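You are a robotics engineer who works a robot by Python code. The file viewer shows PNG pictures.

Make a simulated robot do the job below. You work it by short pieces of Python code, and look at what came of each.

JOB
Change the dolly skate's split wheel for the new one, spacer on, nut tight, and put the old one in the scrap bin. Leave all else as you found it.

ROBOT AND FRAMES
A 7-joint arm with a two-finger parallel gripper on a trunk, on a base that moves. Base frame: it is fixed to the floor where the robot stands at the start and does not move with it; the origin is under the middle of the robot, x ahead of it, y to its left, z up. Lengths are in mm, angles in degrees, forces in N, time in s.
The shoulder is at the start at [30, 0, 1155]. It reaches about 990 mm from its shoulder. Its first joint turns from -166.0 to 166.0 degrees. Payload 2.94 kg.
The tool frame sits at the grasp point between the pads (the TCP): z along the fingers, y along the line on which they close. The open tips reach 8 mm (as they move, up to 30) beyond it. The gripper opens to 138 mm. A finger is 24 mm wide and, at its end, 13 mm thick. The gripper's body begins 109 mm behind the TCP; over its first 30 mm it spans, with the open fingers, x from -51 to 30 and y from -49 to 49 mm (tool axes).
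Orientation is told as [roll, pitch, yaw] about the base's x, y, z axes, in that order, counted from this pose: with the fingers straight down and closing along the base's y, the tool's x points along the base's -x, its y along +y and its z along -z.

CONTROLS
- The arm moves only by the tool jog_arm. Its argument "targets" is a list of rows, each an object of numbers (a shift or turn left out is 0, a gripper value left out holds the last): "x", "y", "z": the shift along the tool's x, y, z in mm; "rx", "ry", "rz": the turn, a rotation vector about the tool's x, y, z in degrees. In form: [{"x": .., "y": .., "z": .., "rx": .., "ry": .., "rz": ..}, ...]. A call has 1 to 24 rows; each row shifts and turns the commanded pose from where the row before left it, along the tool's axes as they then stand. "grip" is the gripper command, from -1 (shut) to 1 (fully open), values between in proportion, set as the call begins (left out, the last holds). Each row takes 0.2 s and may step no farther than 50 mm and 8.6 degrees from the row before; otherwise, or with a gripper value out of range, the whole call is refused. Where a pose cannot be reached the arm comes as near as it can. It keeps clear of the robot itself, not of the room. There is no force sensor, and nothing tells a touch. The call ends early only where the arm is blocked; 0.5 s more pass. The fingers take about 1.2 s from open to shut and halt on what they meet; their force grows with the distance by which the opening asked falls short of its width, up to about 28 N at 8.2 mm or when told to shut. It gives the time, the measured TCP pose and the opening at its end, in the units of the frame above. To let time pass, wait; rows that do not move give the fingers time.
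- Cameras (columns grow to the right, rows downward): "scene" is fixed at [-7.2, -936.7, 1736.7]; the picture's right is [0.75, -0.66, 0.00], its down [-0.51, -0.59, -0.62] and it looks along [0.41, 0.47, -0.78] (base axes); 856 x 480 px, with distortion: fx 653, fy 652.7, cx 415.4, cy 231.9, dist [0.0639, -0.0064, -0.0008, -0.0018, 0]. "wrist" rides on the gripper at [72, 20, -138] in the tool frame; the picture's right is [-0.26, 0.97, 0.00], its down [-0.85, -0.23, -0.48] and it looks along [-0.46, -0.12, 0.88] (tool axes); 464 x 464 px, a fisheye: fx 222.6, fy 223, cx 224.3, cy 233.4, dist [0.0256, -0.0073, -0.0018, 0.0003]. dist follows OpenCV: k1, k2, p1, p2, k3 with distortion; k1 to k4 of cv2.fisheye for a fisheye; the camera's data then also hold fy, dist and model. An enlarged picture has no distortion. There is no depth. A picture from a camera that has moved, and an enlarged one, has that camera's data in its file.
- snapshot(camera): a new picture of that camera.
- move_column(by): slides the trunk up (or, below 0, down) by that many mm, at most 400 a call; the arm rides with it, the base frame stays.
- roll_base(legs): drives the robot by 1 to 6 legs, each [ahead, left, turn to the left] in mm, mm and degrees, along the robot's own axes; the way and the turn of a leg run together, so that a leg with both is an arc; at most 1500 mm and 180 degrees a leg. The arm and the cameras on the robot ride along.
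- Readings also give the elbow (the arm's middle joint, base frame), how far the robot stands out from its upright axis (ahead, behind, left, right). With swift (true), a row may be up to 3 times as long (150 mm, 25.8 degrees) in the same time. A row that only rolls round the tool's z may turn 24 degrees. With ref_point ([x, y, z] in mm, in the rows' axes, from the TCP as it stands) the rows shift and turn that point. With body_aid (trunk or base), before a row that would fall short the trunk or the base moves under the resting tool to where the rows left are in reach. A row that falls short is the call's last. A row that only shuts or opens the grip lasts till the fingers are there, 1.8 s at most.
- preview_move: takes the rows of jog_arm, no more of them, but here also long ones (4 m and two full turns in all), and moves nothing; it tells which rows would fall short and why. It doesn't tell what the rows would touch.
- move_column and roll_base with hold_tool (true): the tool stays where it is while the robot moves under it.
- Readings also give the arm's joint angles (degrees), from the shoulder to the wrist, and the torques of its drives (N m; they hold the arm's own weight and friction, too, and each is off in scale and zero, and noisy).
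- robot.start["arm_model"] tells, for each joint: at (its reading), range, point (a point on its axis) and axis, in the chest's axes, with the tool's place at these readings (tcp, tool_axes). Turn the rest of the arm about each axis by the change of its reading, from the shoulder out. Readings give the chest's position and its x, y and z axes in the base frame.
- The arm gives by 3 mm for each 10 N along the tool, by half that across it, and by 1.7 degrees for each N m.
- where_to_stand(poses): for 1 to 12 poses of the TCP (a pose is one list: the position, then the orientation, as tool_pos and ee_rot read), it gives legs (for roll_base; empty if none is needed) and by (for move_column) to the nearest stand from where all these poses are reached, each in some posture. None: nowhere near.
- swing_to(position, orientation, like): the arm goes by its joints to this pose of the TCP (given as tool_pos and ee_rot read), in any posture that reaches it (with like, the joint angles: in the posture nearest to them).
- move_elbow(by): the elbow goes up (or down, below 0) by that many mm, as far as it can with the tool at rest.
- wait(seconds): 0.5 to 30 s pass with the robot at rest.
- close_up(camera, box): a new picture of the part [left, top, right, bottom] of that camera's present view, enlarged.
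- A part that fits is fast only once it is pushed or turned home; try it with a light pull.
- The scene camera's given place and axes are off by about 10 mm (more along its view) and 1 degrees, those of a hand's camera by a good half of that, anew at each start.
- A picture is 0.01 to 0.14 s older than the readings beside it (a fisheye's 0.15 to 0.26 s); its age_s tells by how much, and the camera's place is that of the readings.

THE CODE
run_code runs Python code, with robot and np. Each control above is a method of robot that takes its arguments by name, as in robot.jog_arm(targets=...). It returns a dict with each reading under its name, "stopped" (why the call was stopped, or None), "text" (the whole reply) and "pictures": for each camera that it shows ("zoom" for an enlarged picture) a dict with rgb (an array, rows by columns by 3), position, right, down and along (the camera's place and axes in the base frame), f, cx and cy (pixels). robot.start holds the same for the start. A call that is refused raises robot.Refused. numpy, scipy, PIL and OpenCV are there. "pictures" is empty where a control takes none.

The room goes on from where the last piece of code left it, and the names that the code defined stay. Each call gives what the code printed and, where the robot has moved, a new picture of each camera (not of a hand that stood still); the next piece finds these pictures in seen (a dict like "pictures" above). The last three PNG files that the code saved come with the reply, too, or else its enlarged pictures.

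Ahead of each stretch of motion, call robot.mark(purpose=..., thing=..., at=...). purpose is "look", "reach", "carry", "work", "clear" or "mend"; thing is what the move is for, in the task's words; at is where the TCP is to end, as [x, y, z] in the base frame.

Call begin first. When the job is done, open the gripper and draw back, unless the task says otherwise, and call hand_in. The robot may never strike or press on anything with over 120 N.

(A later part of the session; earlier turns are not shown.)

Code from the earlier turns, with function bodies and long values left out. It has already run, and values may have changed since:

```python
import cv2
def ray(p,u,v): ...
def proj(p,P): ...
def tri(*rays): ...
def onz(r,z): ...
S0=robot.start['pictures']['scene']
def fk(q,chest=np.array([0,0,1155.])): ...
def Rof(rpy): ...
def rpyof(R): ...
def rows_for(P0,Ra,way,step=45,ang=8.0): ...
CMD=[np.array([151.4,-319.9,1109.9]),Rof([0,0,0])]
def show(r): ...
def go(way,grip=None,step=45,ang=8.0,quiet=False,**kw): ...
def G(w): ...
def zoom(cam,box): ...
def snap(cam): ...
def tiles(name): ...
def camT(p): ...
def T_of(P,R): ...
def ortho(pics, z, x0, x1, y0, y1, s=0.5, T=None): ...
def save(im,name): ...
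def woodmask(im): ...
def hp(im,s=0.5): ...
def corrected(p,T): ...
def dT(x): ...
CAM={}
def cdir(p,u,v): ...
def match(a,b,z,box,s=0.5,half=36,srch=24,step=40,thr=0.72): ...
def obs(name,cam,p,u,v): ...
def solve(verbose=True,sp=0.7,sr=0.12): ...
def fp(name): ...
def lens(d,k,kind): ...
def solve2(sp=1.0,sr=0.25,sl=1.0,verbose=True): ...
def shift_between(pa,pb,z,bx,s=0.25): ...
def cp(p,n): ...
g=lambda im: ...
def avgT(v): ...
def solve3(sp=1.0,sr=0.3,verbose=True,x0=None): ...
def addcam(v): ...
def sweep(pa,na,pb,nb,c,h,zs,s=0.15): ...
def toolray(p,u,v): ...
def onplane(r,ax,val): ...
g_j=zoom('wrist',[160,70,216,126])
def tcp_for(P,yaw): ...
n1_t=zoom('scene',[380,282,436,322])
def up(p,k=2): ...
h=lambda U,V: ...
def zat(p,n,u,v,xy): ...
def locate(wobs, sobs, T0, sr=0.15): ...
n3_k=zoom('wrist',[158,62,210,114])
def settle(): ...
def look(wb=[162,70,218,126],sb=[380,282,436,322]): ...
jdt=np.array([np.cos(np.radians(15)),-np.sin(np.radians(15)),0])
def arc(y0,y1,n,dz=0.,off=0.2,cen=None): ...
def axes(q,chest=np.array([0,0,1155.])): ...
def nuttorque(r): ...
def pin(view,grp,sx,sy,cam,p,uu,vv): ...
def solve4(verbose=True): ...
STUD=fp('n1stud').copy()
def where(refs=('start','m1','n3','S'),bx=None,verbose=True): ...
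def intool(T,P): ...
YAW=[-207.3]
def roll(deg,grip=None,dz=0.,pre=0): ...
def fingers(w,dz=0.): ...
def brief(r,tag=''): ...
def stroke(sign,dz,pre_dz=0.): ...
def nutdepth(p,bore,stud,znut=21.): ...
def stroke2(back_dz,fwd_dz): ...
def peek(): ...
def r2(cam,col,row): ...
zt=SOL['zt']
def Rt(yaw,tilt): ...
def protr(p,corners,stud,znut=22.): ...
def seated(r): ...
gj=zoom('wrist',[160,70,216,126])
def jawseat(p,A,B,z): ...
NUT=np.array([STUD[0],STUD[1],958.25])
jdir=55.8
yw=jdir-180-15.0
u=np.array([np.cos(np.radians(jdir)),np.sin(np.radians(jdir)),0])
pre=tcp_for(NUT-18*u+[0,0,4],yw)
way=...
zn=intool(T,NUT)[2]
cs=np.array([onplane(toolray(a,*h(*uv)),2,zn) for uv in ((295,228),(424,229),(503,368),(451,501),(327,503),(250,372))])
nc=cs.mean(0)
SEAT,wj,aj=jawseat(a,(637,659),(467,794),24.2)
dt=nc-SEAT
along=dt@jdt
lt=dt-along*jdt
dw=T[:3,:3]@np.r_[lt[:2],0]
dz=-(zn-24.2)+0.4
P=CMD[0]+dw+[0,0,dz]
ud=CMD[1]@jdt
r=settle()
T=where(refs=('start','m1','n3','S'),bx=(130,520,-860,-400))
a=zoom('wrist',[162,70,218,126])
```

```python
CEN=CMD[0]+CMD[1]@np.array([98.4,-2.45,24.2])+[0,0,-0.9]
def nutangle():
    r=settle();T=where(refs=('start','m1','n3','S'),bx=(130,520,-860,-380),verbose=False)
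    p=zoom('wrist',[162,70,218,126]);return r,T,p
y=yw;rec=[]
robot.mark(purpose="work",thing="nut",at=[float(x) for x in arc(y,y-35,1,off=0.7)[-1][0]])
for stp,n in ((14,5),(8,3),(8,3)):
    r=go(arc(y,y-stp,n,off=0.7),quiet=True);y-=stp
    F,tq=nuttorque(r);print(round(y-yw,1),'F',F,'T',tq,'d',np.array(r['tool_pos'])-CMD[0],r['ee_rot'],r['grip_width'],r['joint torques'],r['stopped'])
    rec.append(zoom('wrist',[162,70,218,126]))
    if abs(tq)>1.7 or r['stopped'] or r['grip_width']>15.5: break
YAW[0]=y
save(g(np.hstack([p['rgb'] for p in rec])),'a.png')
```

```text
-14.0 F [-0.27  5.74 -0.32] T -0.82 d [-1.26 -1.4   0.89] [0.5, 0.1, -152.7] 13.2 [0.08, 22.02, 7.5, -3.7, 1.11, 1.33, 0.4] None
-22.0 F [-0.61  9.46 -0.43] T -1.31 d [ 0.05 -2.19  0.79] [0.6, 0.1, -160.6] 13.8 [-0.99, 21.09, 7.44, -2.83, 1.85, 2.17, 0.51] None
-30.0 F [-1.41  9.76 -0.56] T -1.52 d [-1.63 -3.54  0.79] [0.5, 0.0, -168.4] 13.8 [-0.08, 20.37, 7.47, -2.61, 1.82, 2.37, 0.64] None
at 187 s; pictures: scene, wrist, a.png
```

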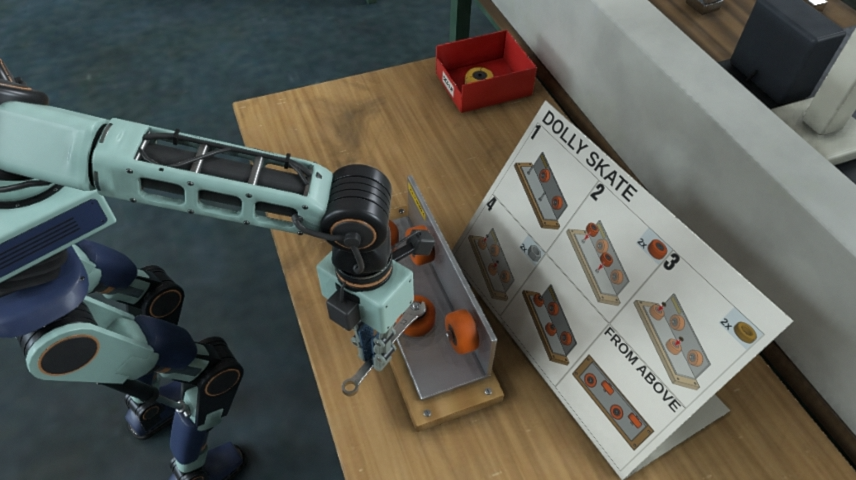

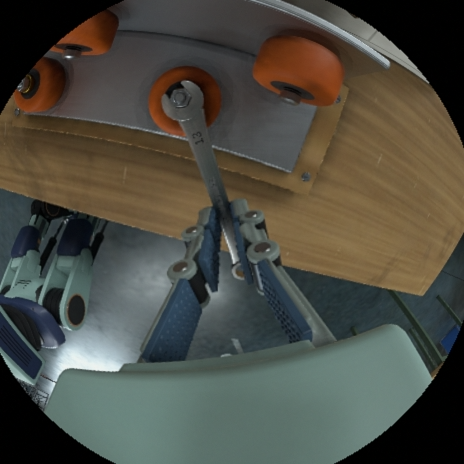

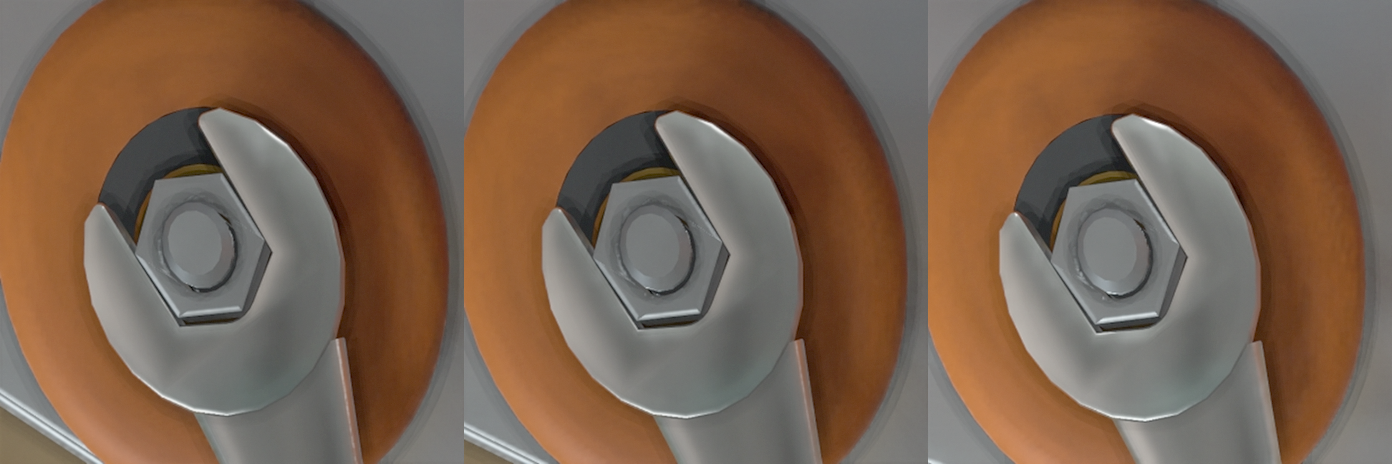

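```python
for stp,n in ((8,3),(7,3)):
    r=go(arc(y,y-stp,n,off=0.7),quiet=True);y-=stp
    F,tq=nuttorque(r);print(round(y-yw,1),'F',F,'T',tq,'d',np.array(r['tool_pos'])-CMD[0],r['ee_rot'],r['grip_width'],r['joint torques'],r['stopped'])
    if abs(tq)>2.25 or r['stopped'] or r['grip_width']>16: break
YAW[0]=y
r=settle();print(nuttorque(r))
a=zoom('wrist',[156,70,216,130]);nt=zoom('scene',[388,285,440,325])
O=ortho([cp(nt,'S')],958.2,STUD[0]-16,STUD[0]+16,STUD[1]-16,STUD[1]+16,s=0.04)
save(g(np.hstack([O[:800],cv2.resize(a['rgb'],(800,800),interpolation=cv2.INTER_CUBIC)])),'a.png')
```

```text
-38.0 F [-5.9  28.54 -0.76] T -3.59 d [  0.62 -12.39   2.29] [2.0, 0.4, -176.1] 16.4 [-1.78, 16.62, 7.25, 3.61, 4.9, 7.15, 0.84] None
(array([-5.91, 28.61, -0.72]), np.float64(-3.55))
at 188 s; pictures: scene, wrist, a.png
```

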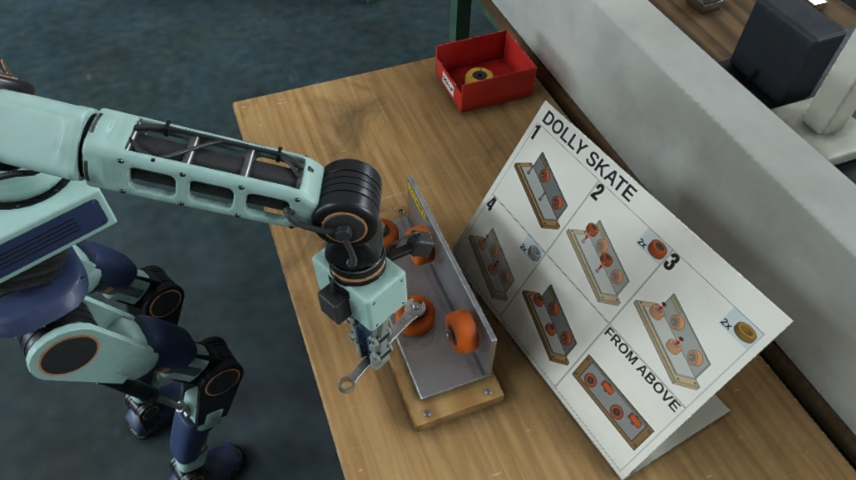

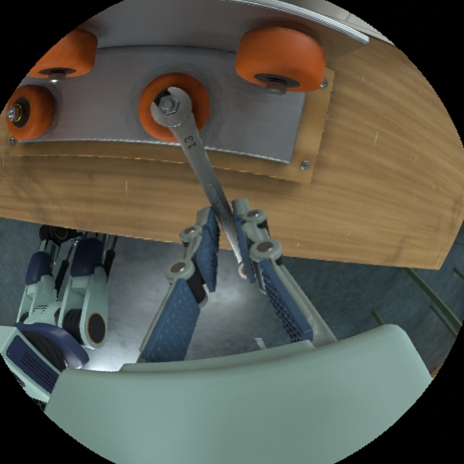

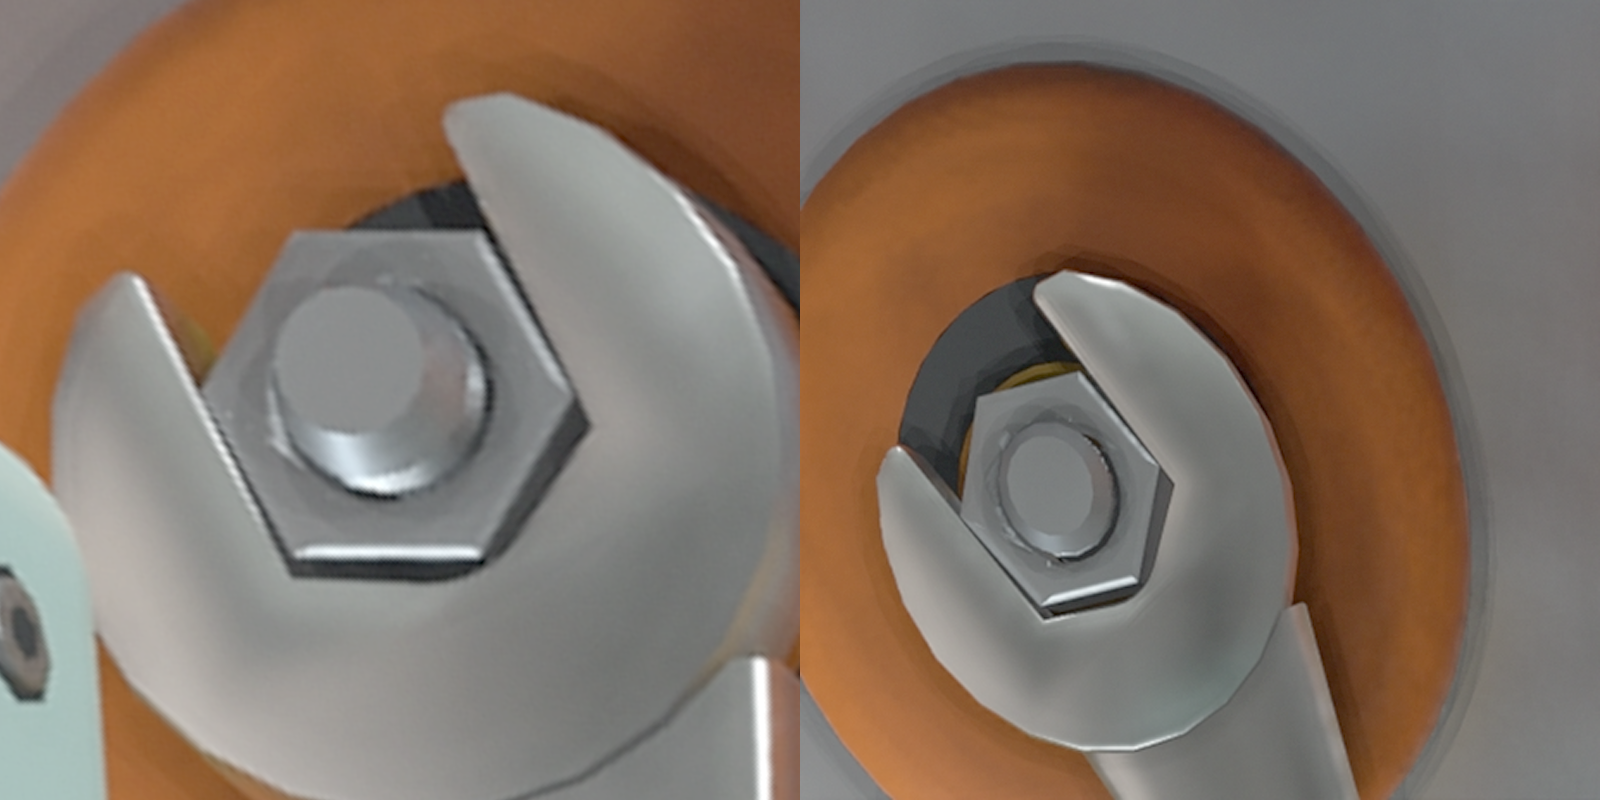

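```python
robot.mark(purpose="clear",thing="nut",at=[float(x) for x in arc(y,-166,1,off=0.7)[-1][0]])
r=go(arc(y,-166.3,4,off=0.7),quiet=True);y=-166.3;YAW[0]=y
r=settle();print(nuttorque(r));brief(r)
a=zoom('wrist',[162,70,218,126]);nt=zoom('scene',[388,285,440,325])
O=ortho([cp(nt,'S')],958.2,STUD[0]-16,STUD[0]+16,STUD[1]-16,STUD[1]+16,s=0.04)
save(g(np.hstack([np.pad(O[:800],((0,128),(0,128),(0,0)))[:928,:928],up(a)])),'a.png')
```

```text
(array([2.22, 1.3 , 0.05]), np.float64(-0.02))
 t 190.0 d [-0.8   0.59  0.19] rot [-0.1, 0.0, -166.4] w 13.4 q7 121.2 tq [-1.41, 21.36, 8.52, -5.04, 0.68, -0.17, 0.03]
at 190 s; pictures: scene, wrist, a.png
```

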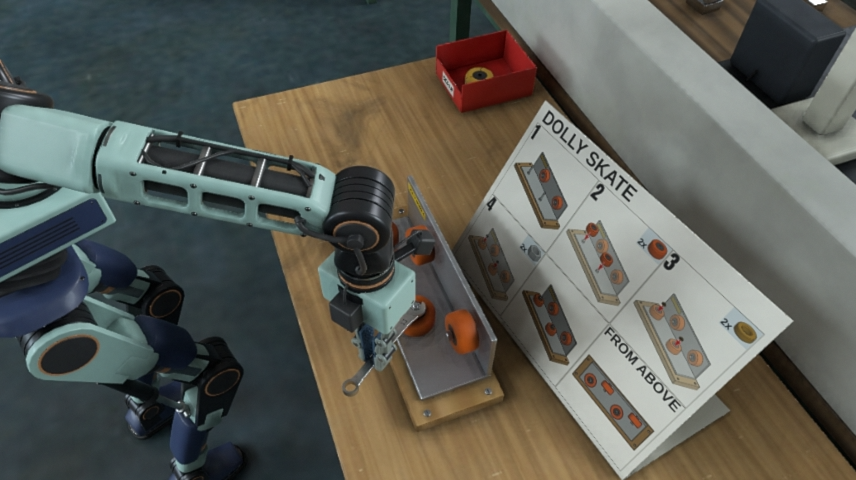

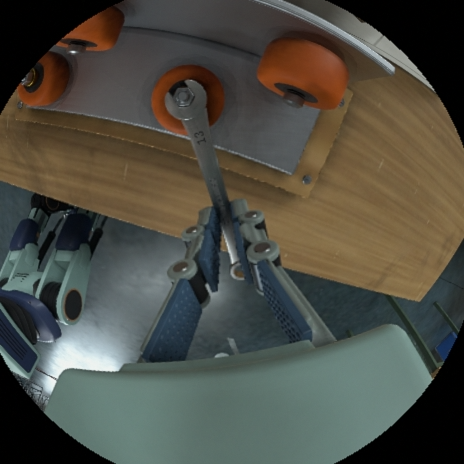

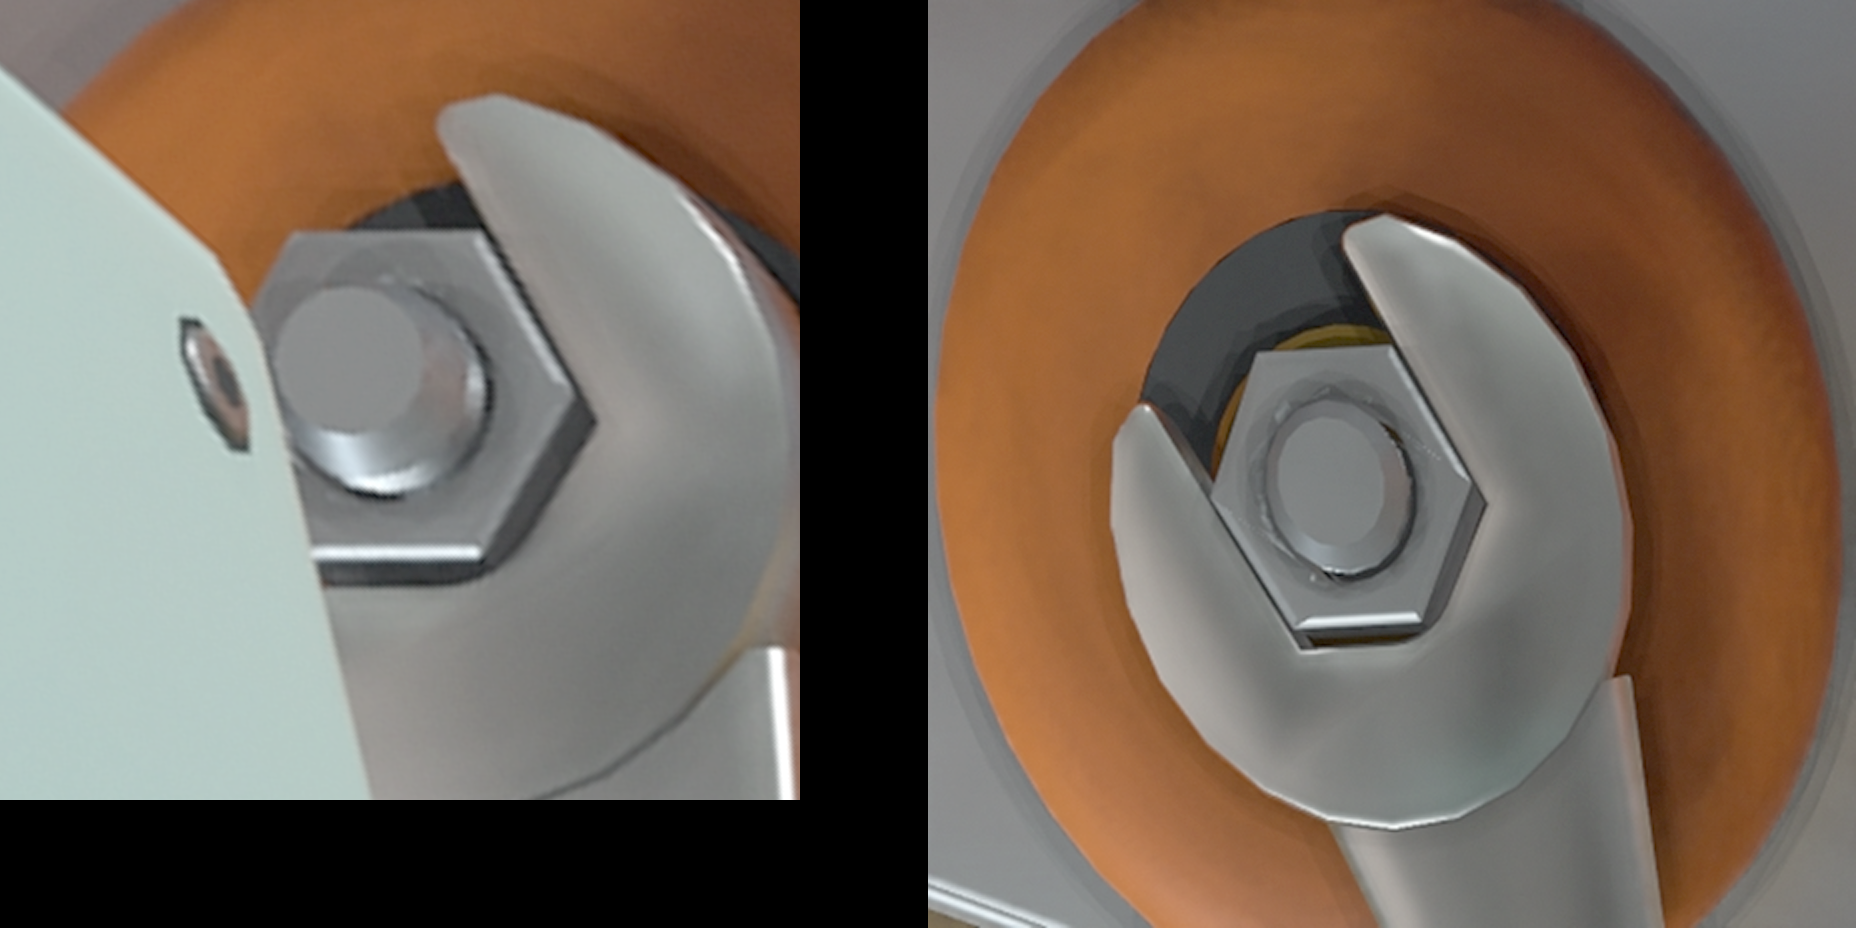

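```python
ud=np.array([np.cos(np.radians(29.5)),np.sin(np.radians(29.5)),0]);P=CMD[0].copy()
robot.mark(purpose="carry",thing="spanner",at=[587.5,-342.5,909])
E=np.array([587.6,-342.5,0])
way=[(P-5*ud,y),(P-11*ud,y),(P-18*ud+[0,0,1],y),(P-24*ud+[0,0,40],y+2),([255,-540,1060],y+12),([380,-400,1068],-127),([500,-345,1062],-107),([575,-342,1010],-98),(E+[0,0,950],-97.2),(E+[0,0,920],-97.2),(E+[0,0,912],-97.2),(E+[0,0,909.2],-97.2)]
r=go(way,step=48);YAW[0]=-97.2
r=settle();T=where(refs=('p3','p5'));print(T[2,3]-zt)
b=zoom('scene',[400,130,480,200]);a=zoom('wrist',[160,70,216,126])
save(b['rgb'],'b.png');save(g(np.hstack([a['rgb'],gj['rgb']])),'a.png')
```

```text
t 194.5 pos [586.5, -342.1, 910.1] rot [0.2, 0.1, -97.1] w 13.4 stopped None
  cmd [ 587.6 -342.5  909.2] [  0.    0.  -97.2]  d [-1.1  0.4  0.9]
  q [-123.4, -72.9, -118.5, 58.1, -59.5, 76.5, 90.6] tq [0.37, 23.16, 7.57, -4.46, -0.14, 0.12, 0.07] chest [-0.1, -0.0, 1155.5]
where 375 [ 586.26 -342.47  909.82] [  0.15   0.22 -97.03] minus cmd [-1.34  0.03  0.62] med 0.08
29.61010665834499
at 195 s; pictures: scene, wrist, b.png, a.png
```

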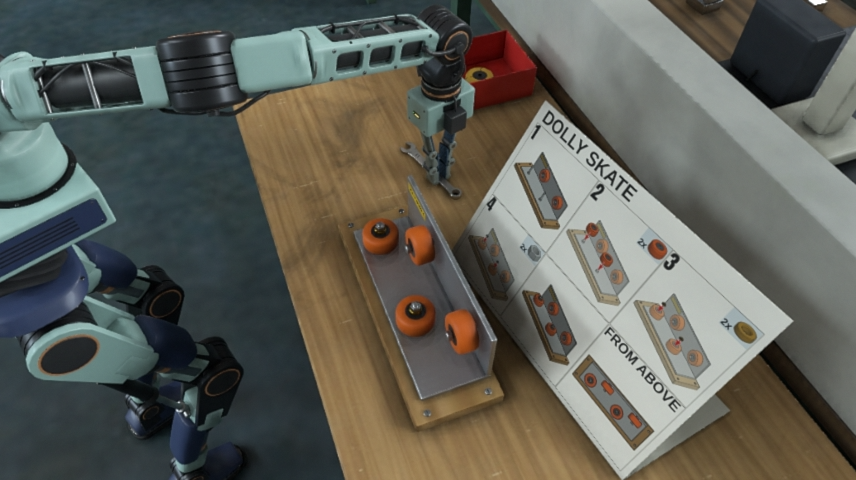

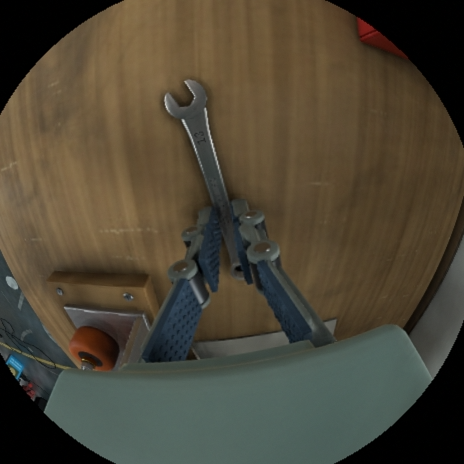

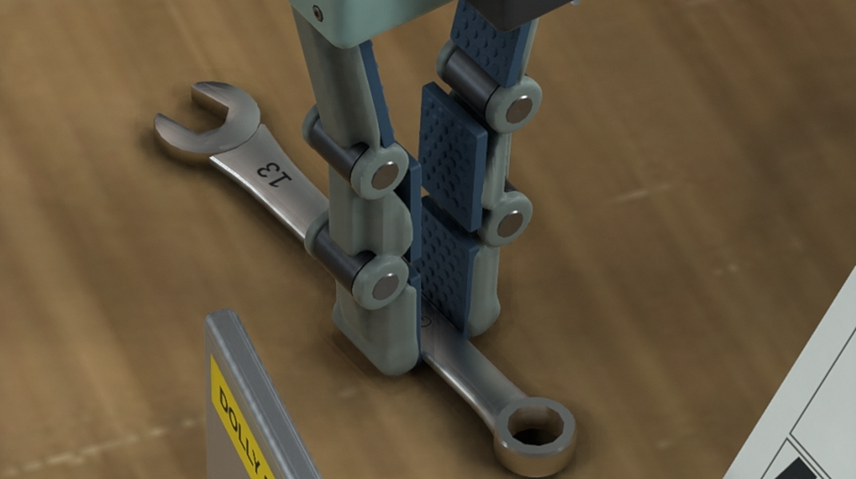

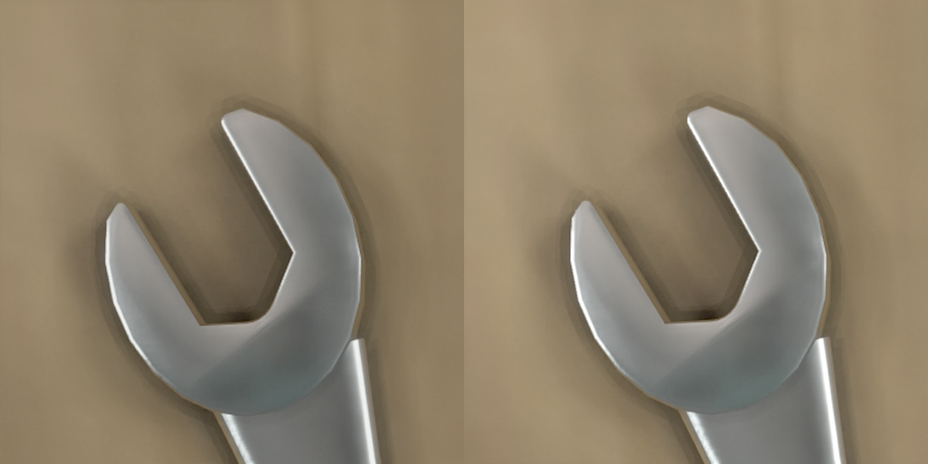

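```python
robot.mark(purpose="clear",thing="spanner",at=[470,-230,1120])
r=fingers(24,dz=1.0)
r=go([(CMD[0]+[0,0,45],-97.2)],quiet=True)
r=go([([575,-325,1020],-95),([530,-280,1085],-88),([470,-230,1120],-80)],grip=1)
a=zoom('scene',[340,190,510,400]);b=zoom('scene',[388,285,440,325]);c=zoom('scene',[370,20,560,210])
s=snap('scene')
d=np.abs(cv2.GaussianBlur(s['rgb'],(0,0),1).astype(int)-cv2.GaussianBlur(S0['rgb'],(0,0),1).astype(int)).max(2)
save(np.vstack([np.hstack([a['rgb'],b['rgb']]),np.hstack([c['rgb'],np.repeat(np.clip(d[:479]*4,0,255).astype(np.uint8)[...,None],3,2)])]),'a.png')
O=ortho([cp(b,'S')],958.2,STUD[0]-14,STUD[0]+14,STUD[1]-14,STUD[1]+14,s=0.05)
O0=ortho([cp(n1_t,'S')],958.2,STUD[0]-14,STUD[0]+14,STUD[1]-14,STUD[1]+14,s=0.05)
save(g(np.hstack([O0,O])),'b.png')
```

```text
t 198.2 pos [468.6, -230.7, 1121.4] rot [0.0, -0.5, -80.3] w 137.9 stopped None
  cmd [ 470. -230. 1120.] [  0.   0. -80.]  d [-1.4 -0.7  1.4]
  q [-101.8, -45.2, -97.7, 90.8, -45.5, 83.8, 87.1] tq [0.1, 14.11, 7.7, -6.29, 0.07, 0.1, 0.05] chest [0.2, -0.7, 1155.7]
at 198 s; pictures: scene, wrist, a.png, b.png
```

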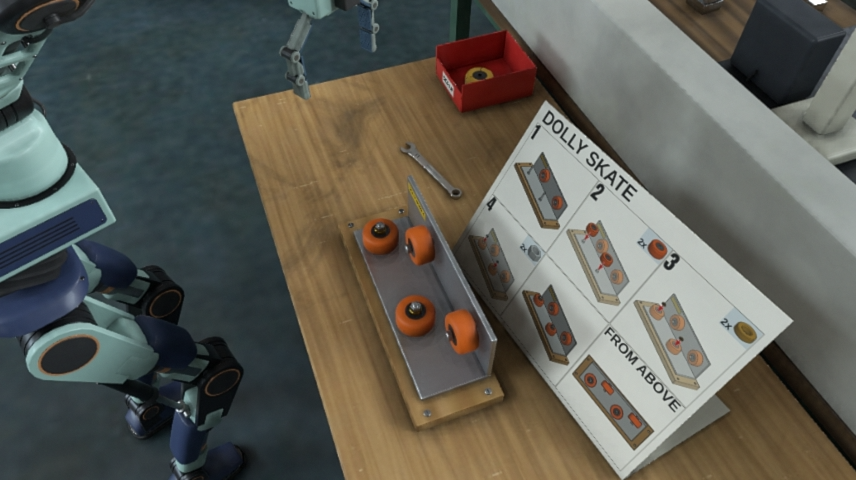

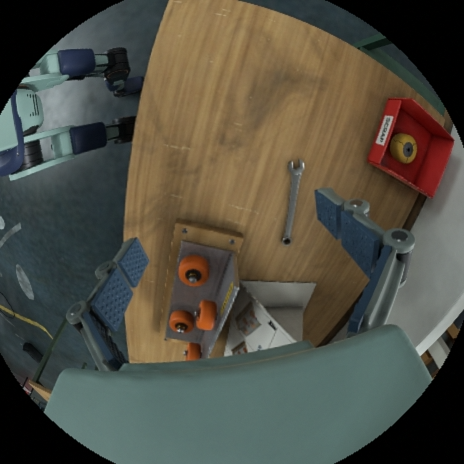

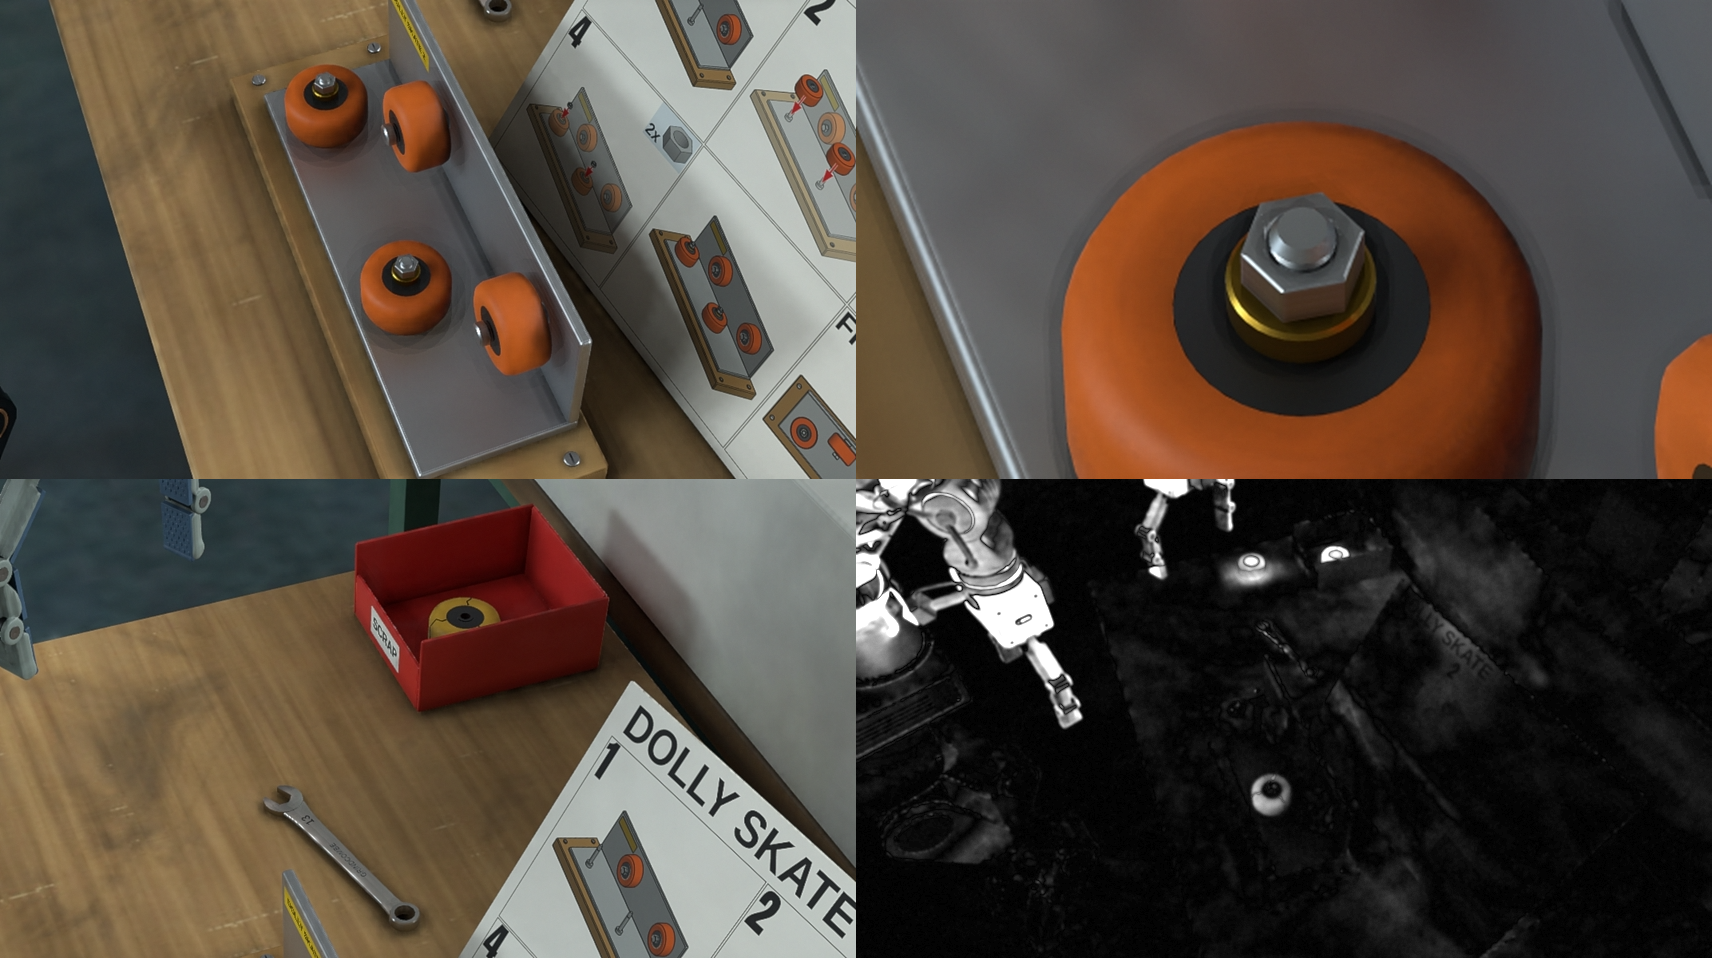

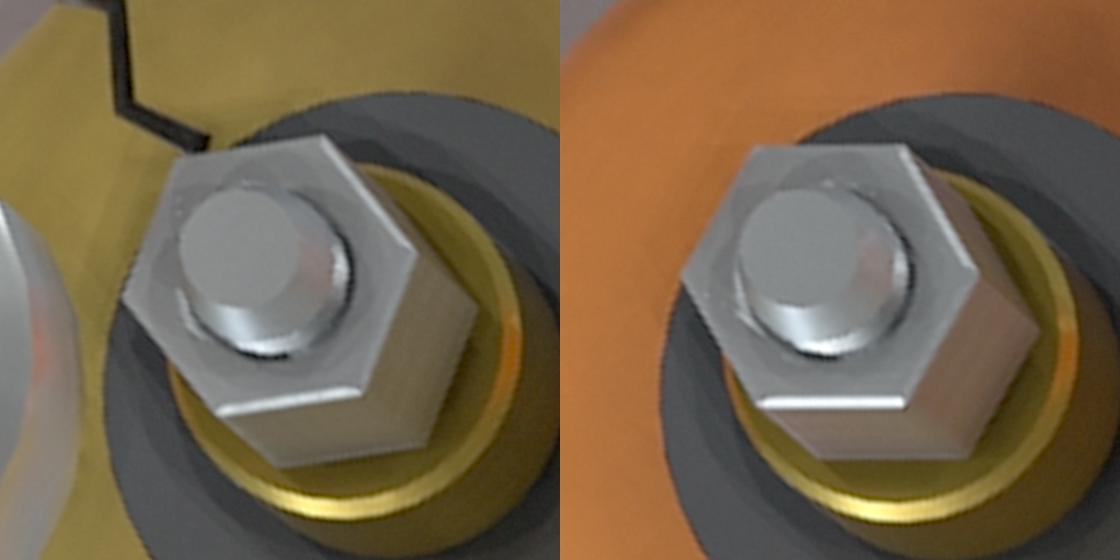

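Request:
hand_in()

```text
Handed in.
```

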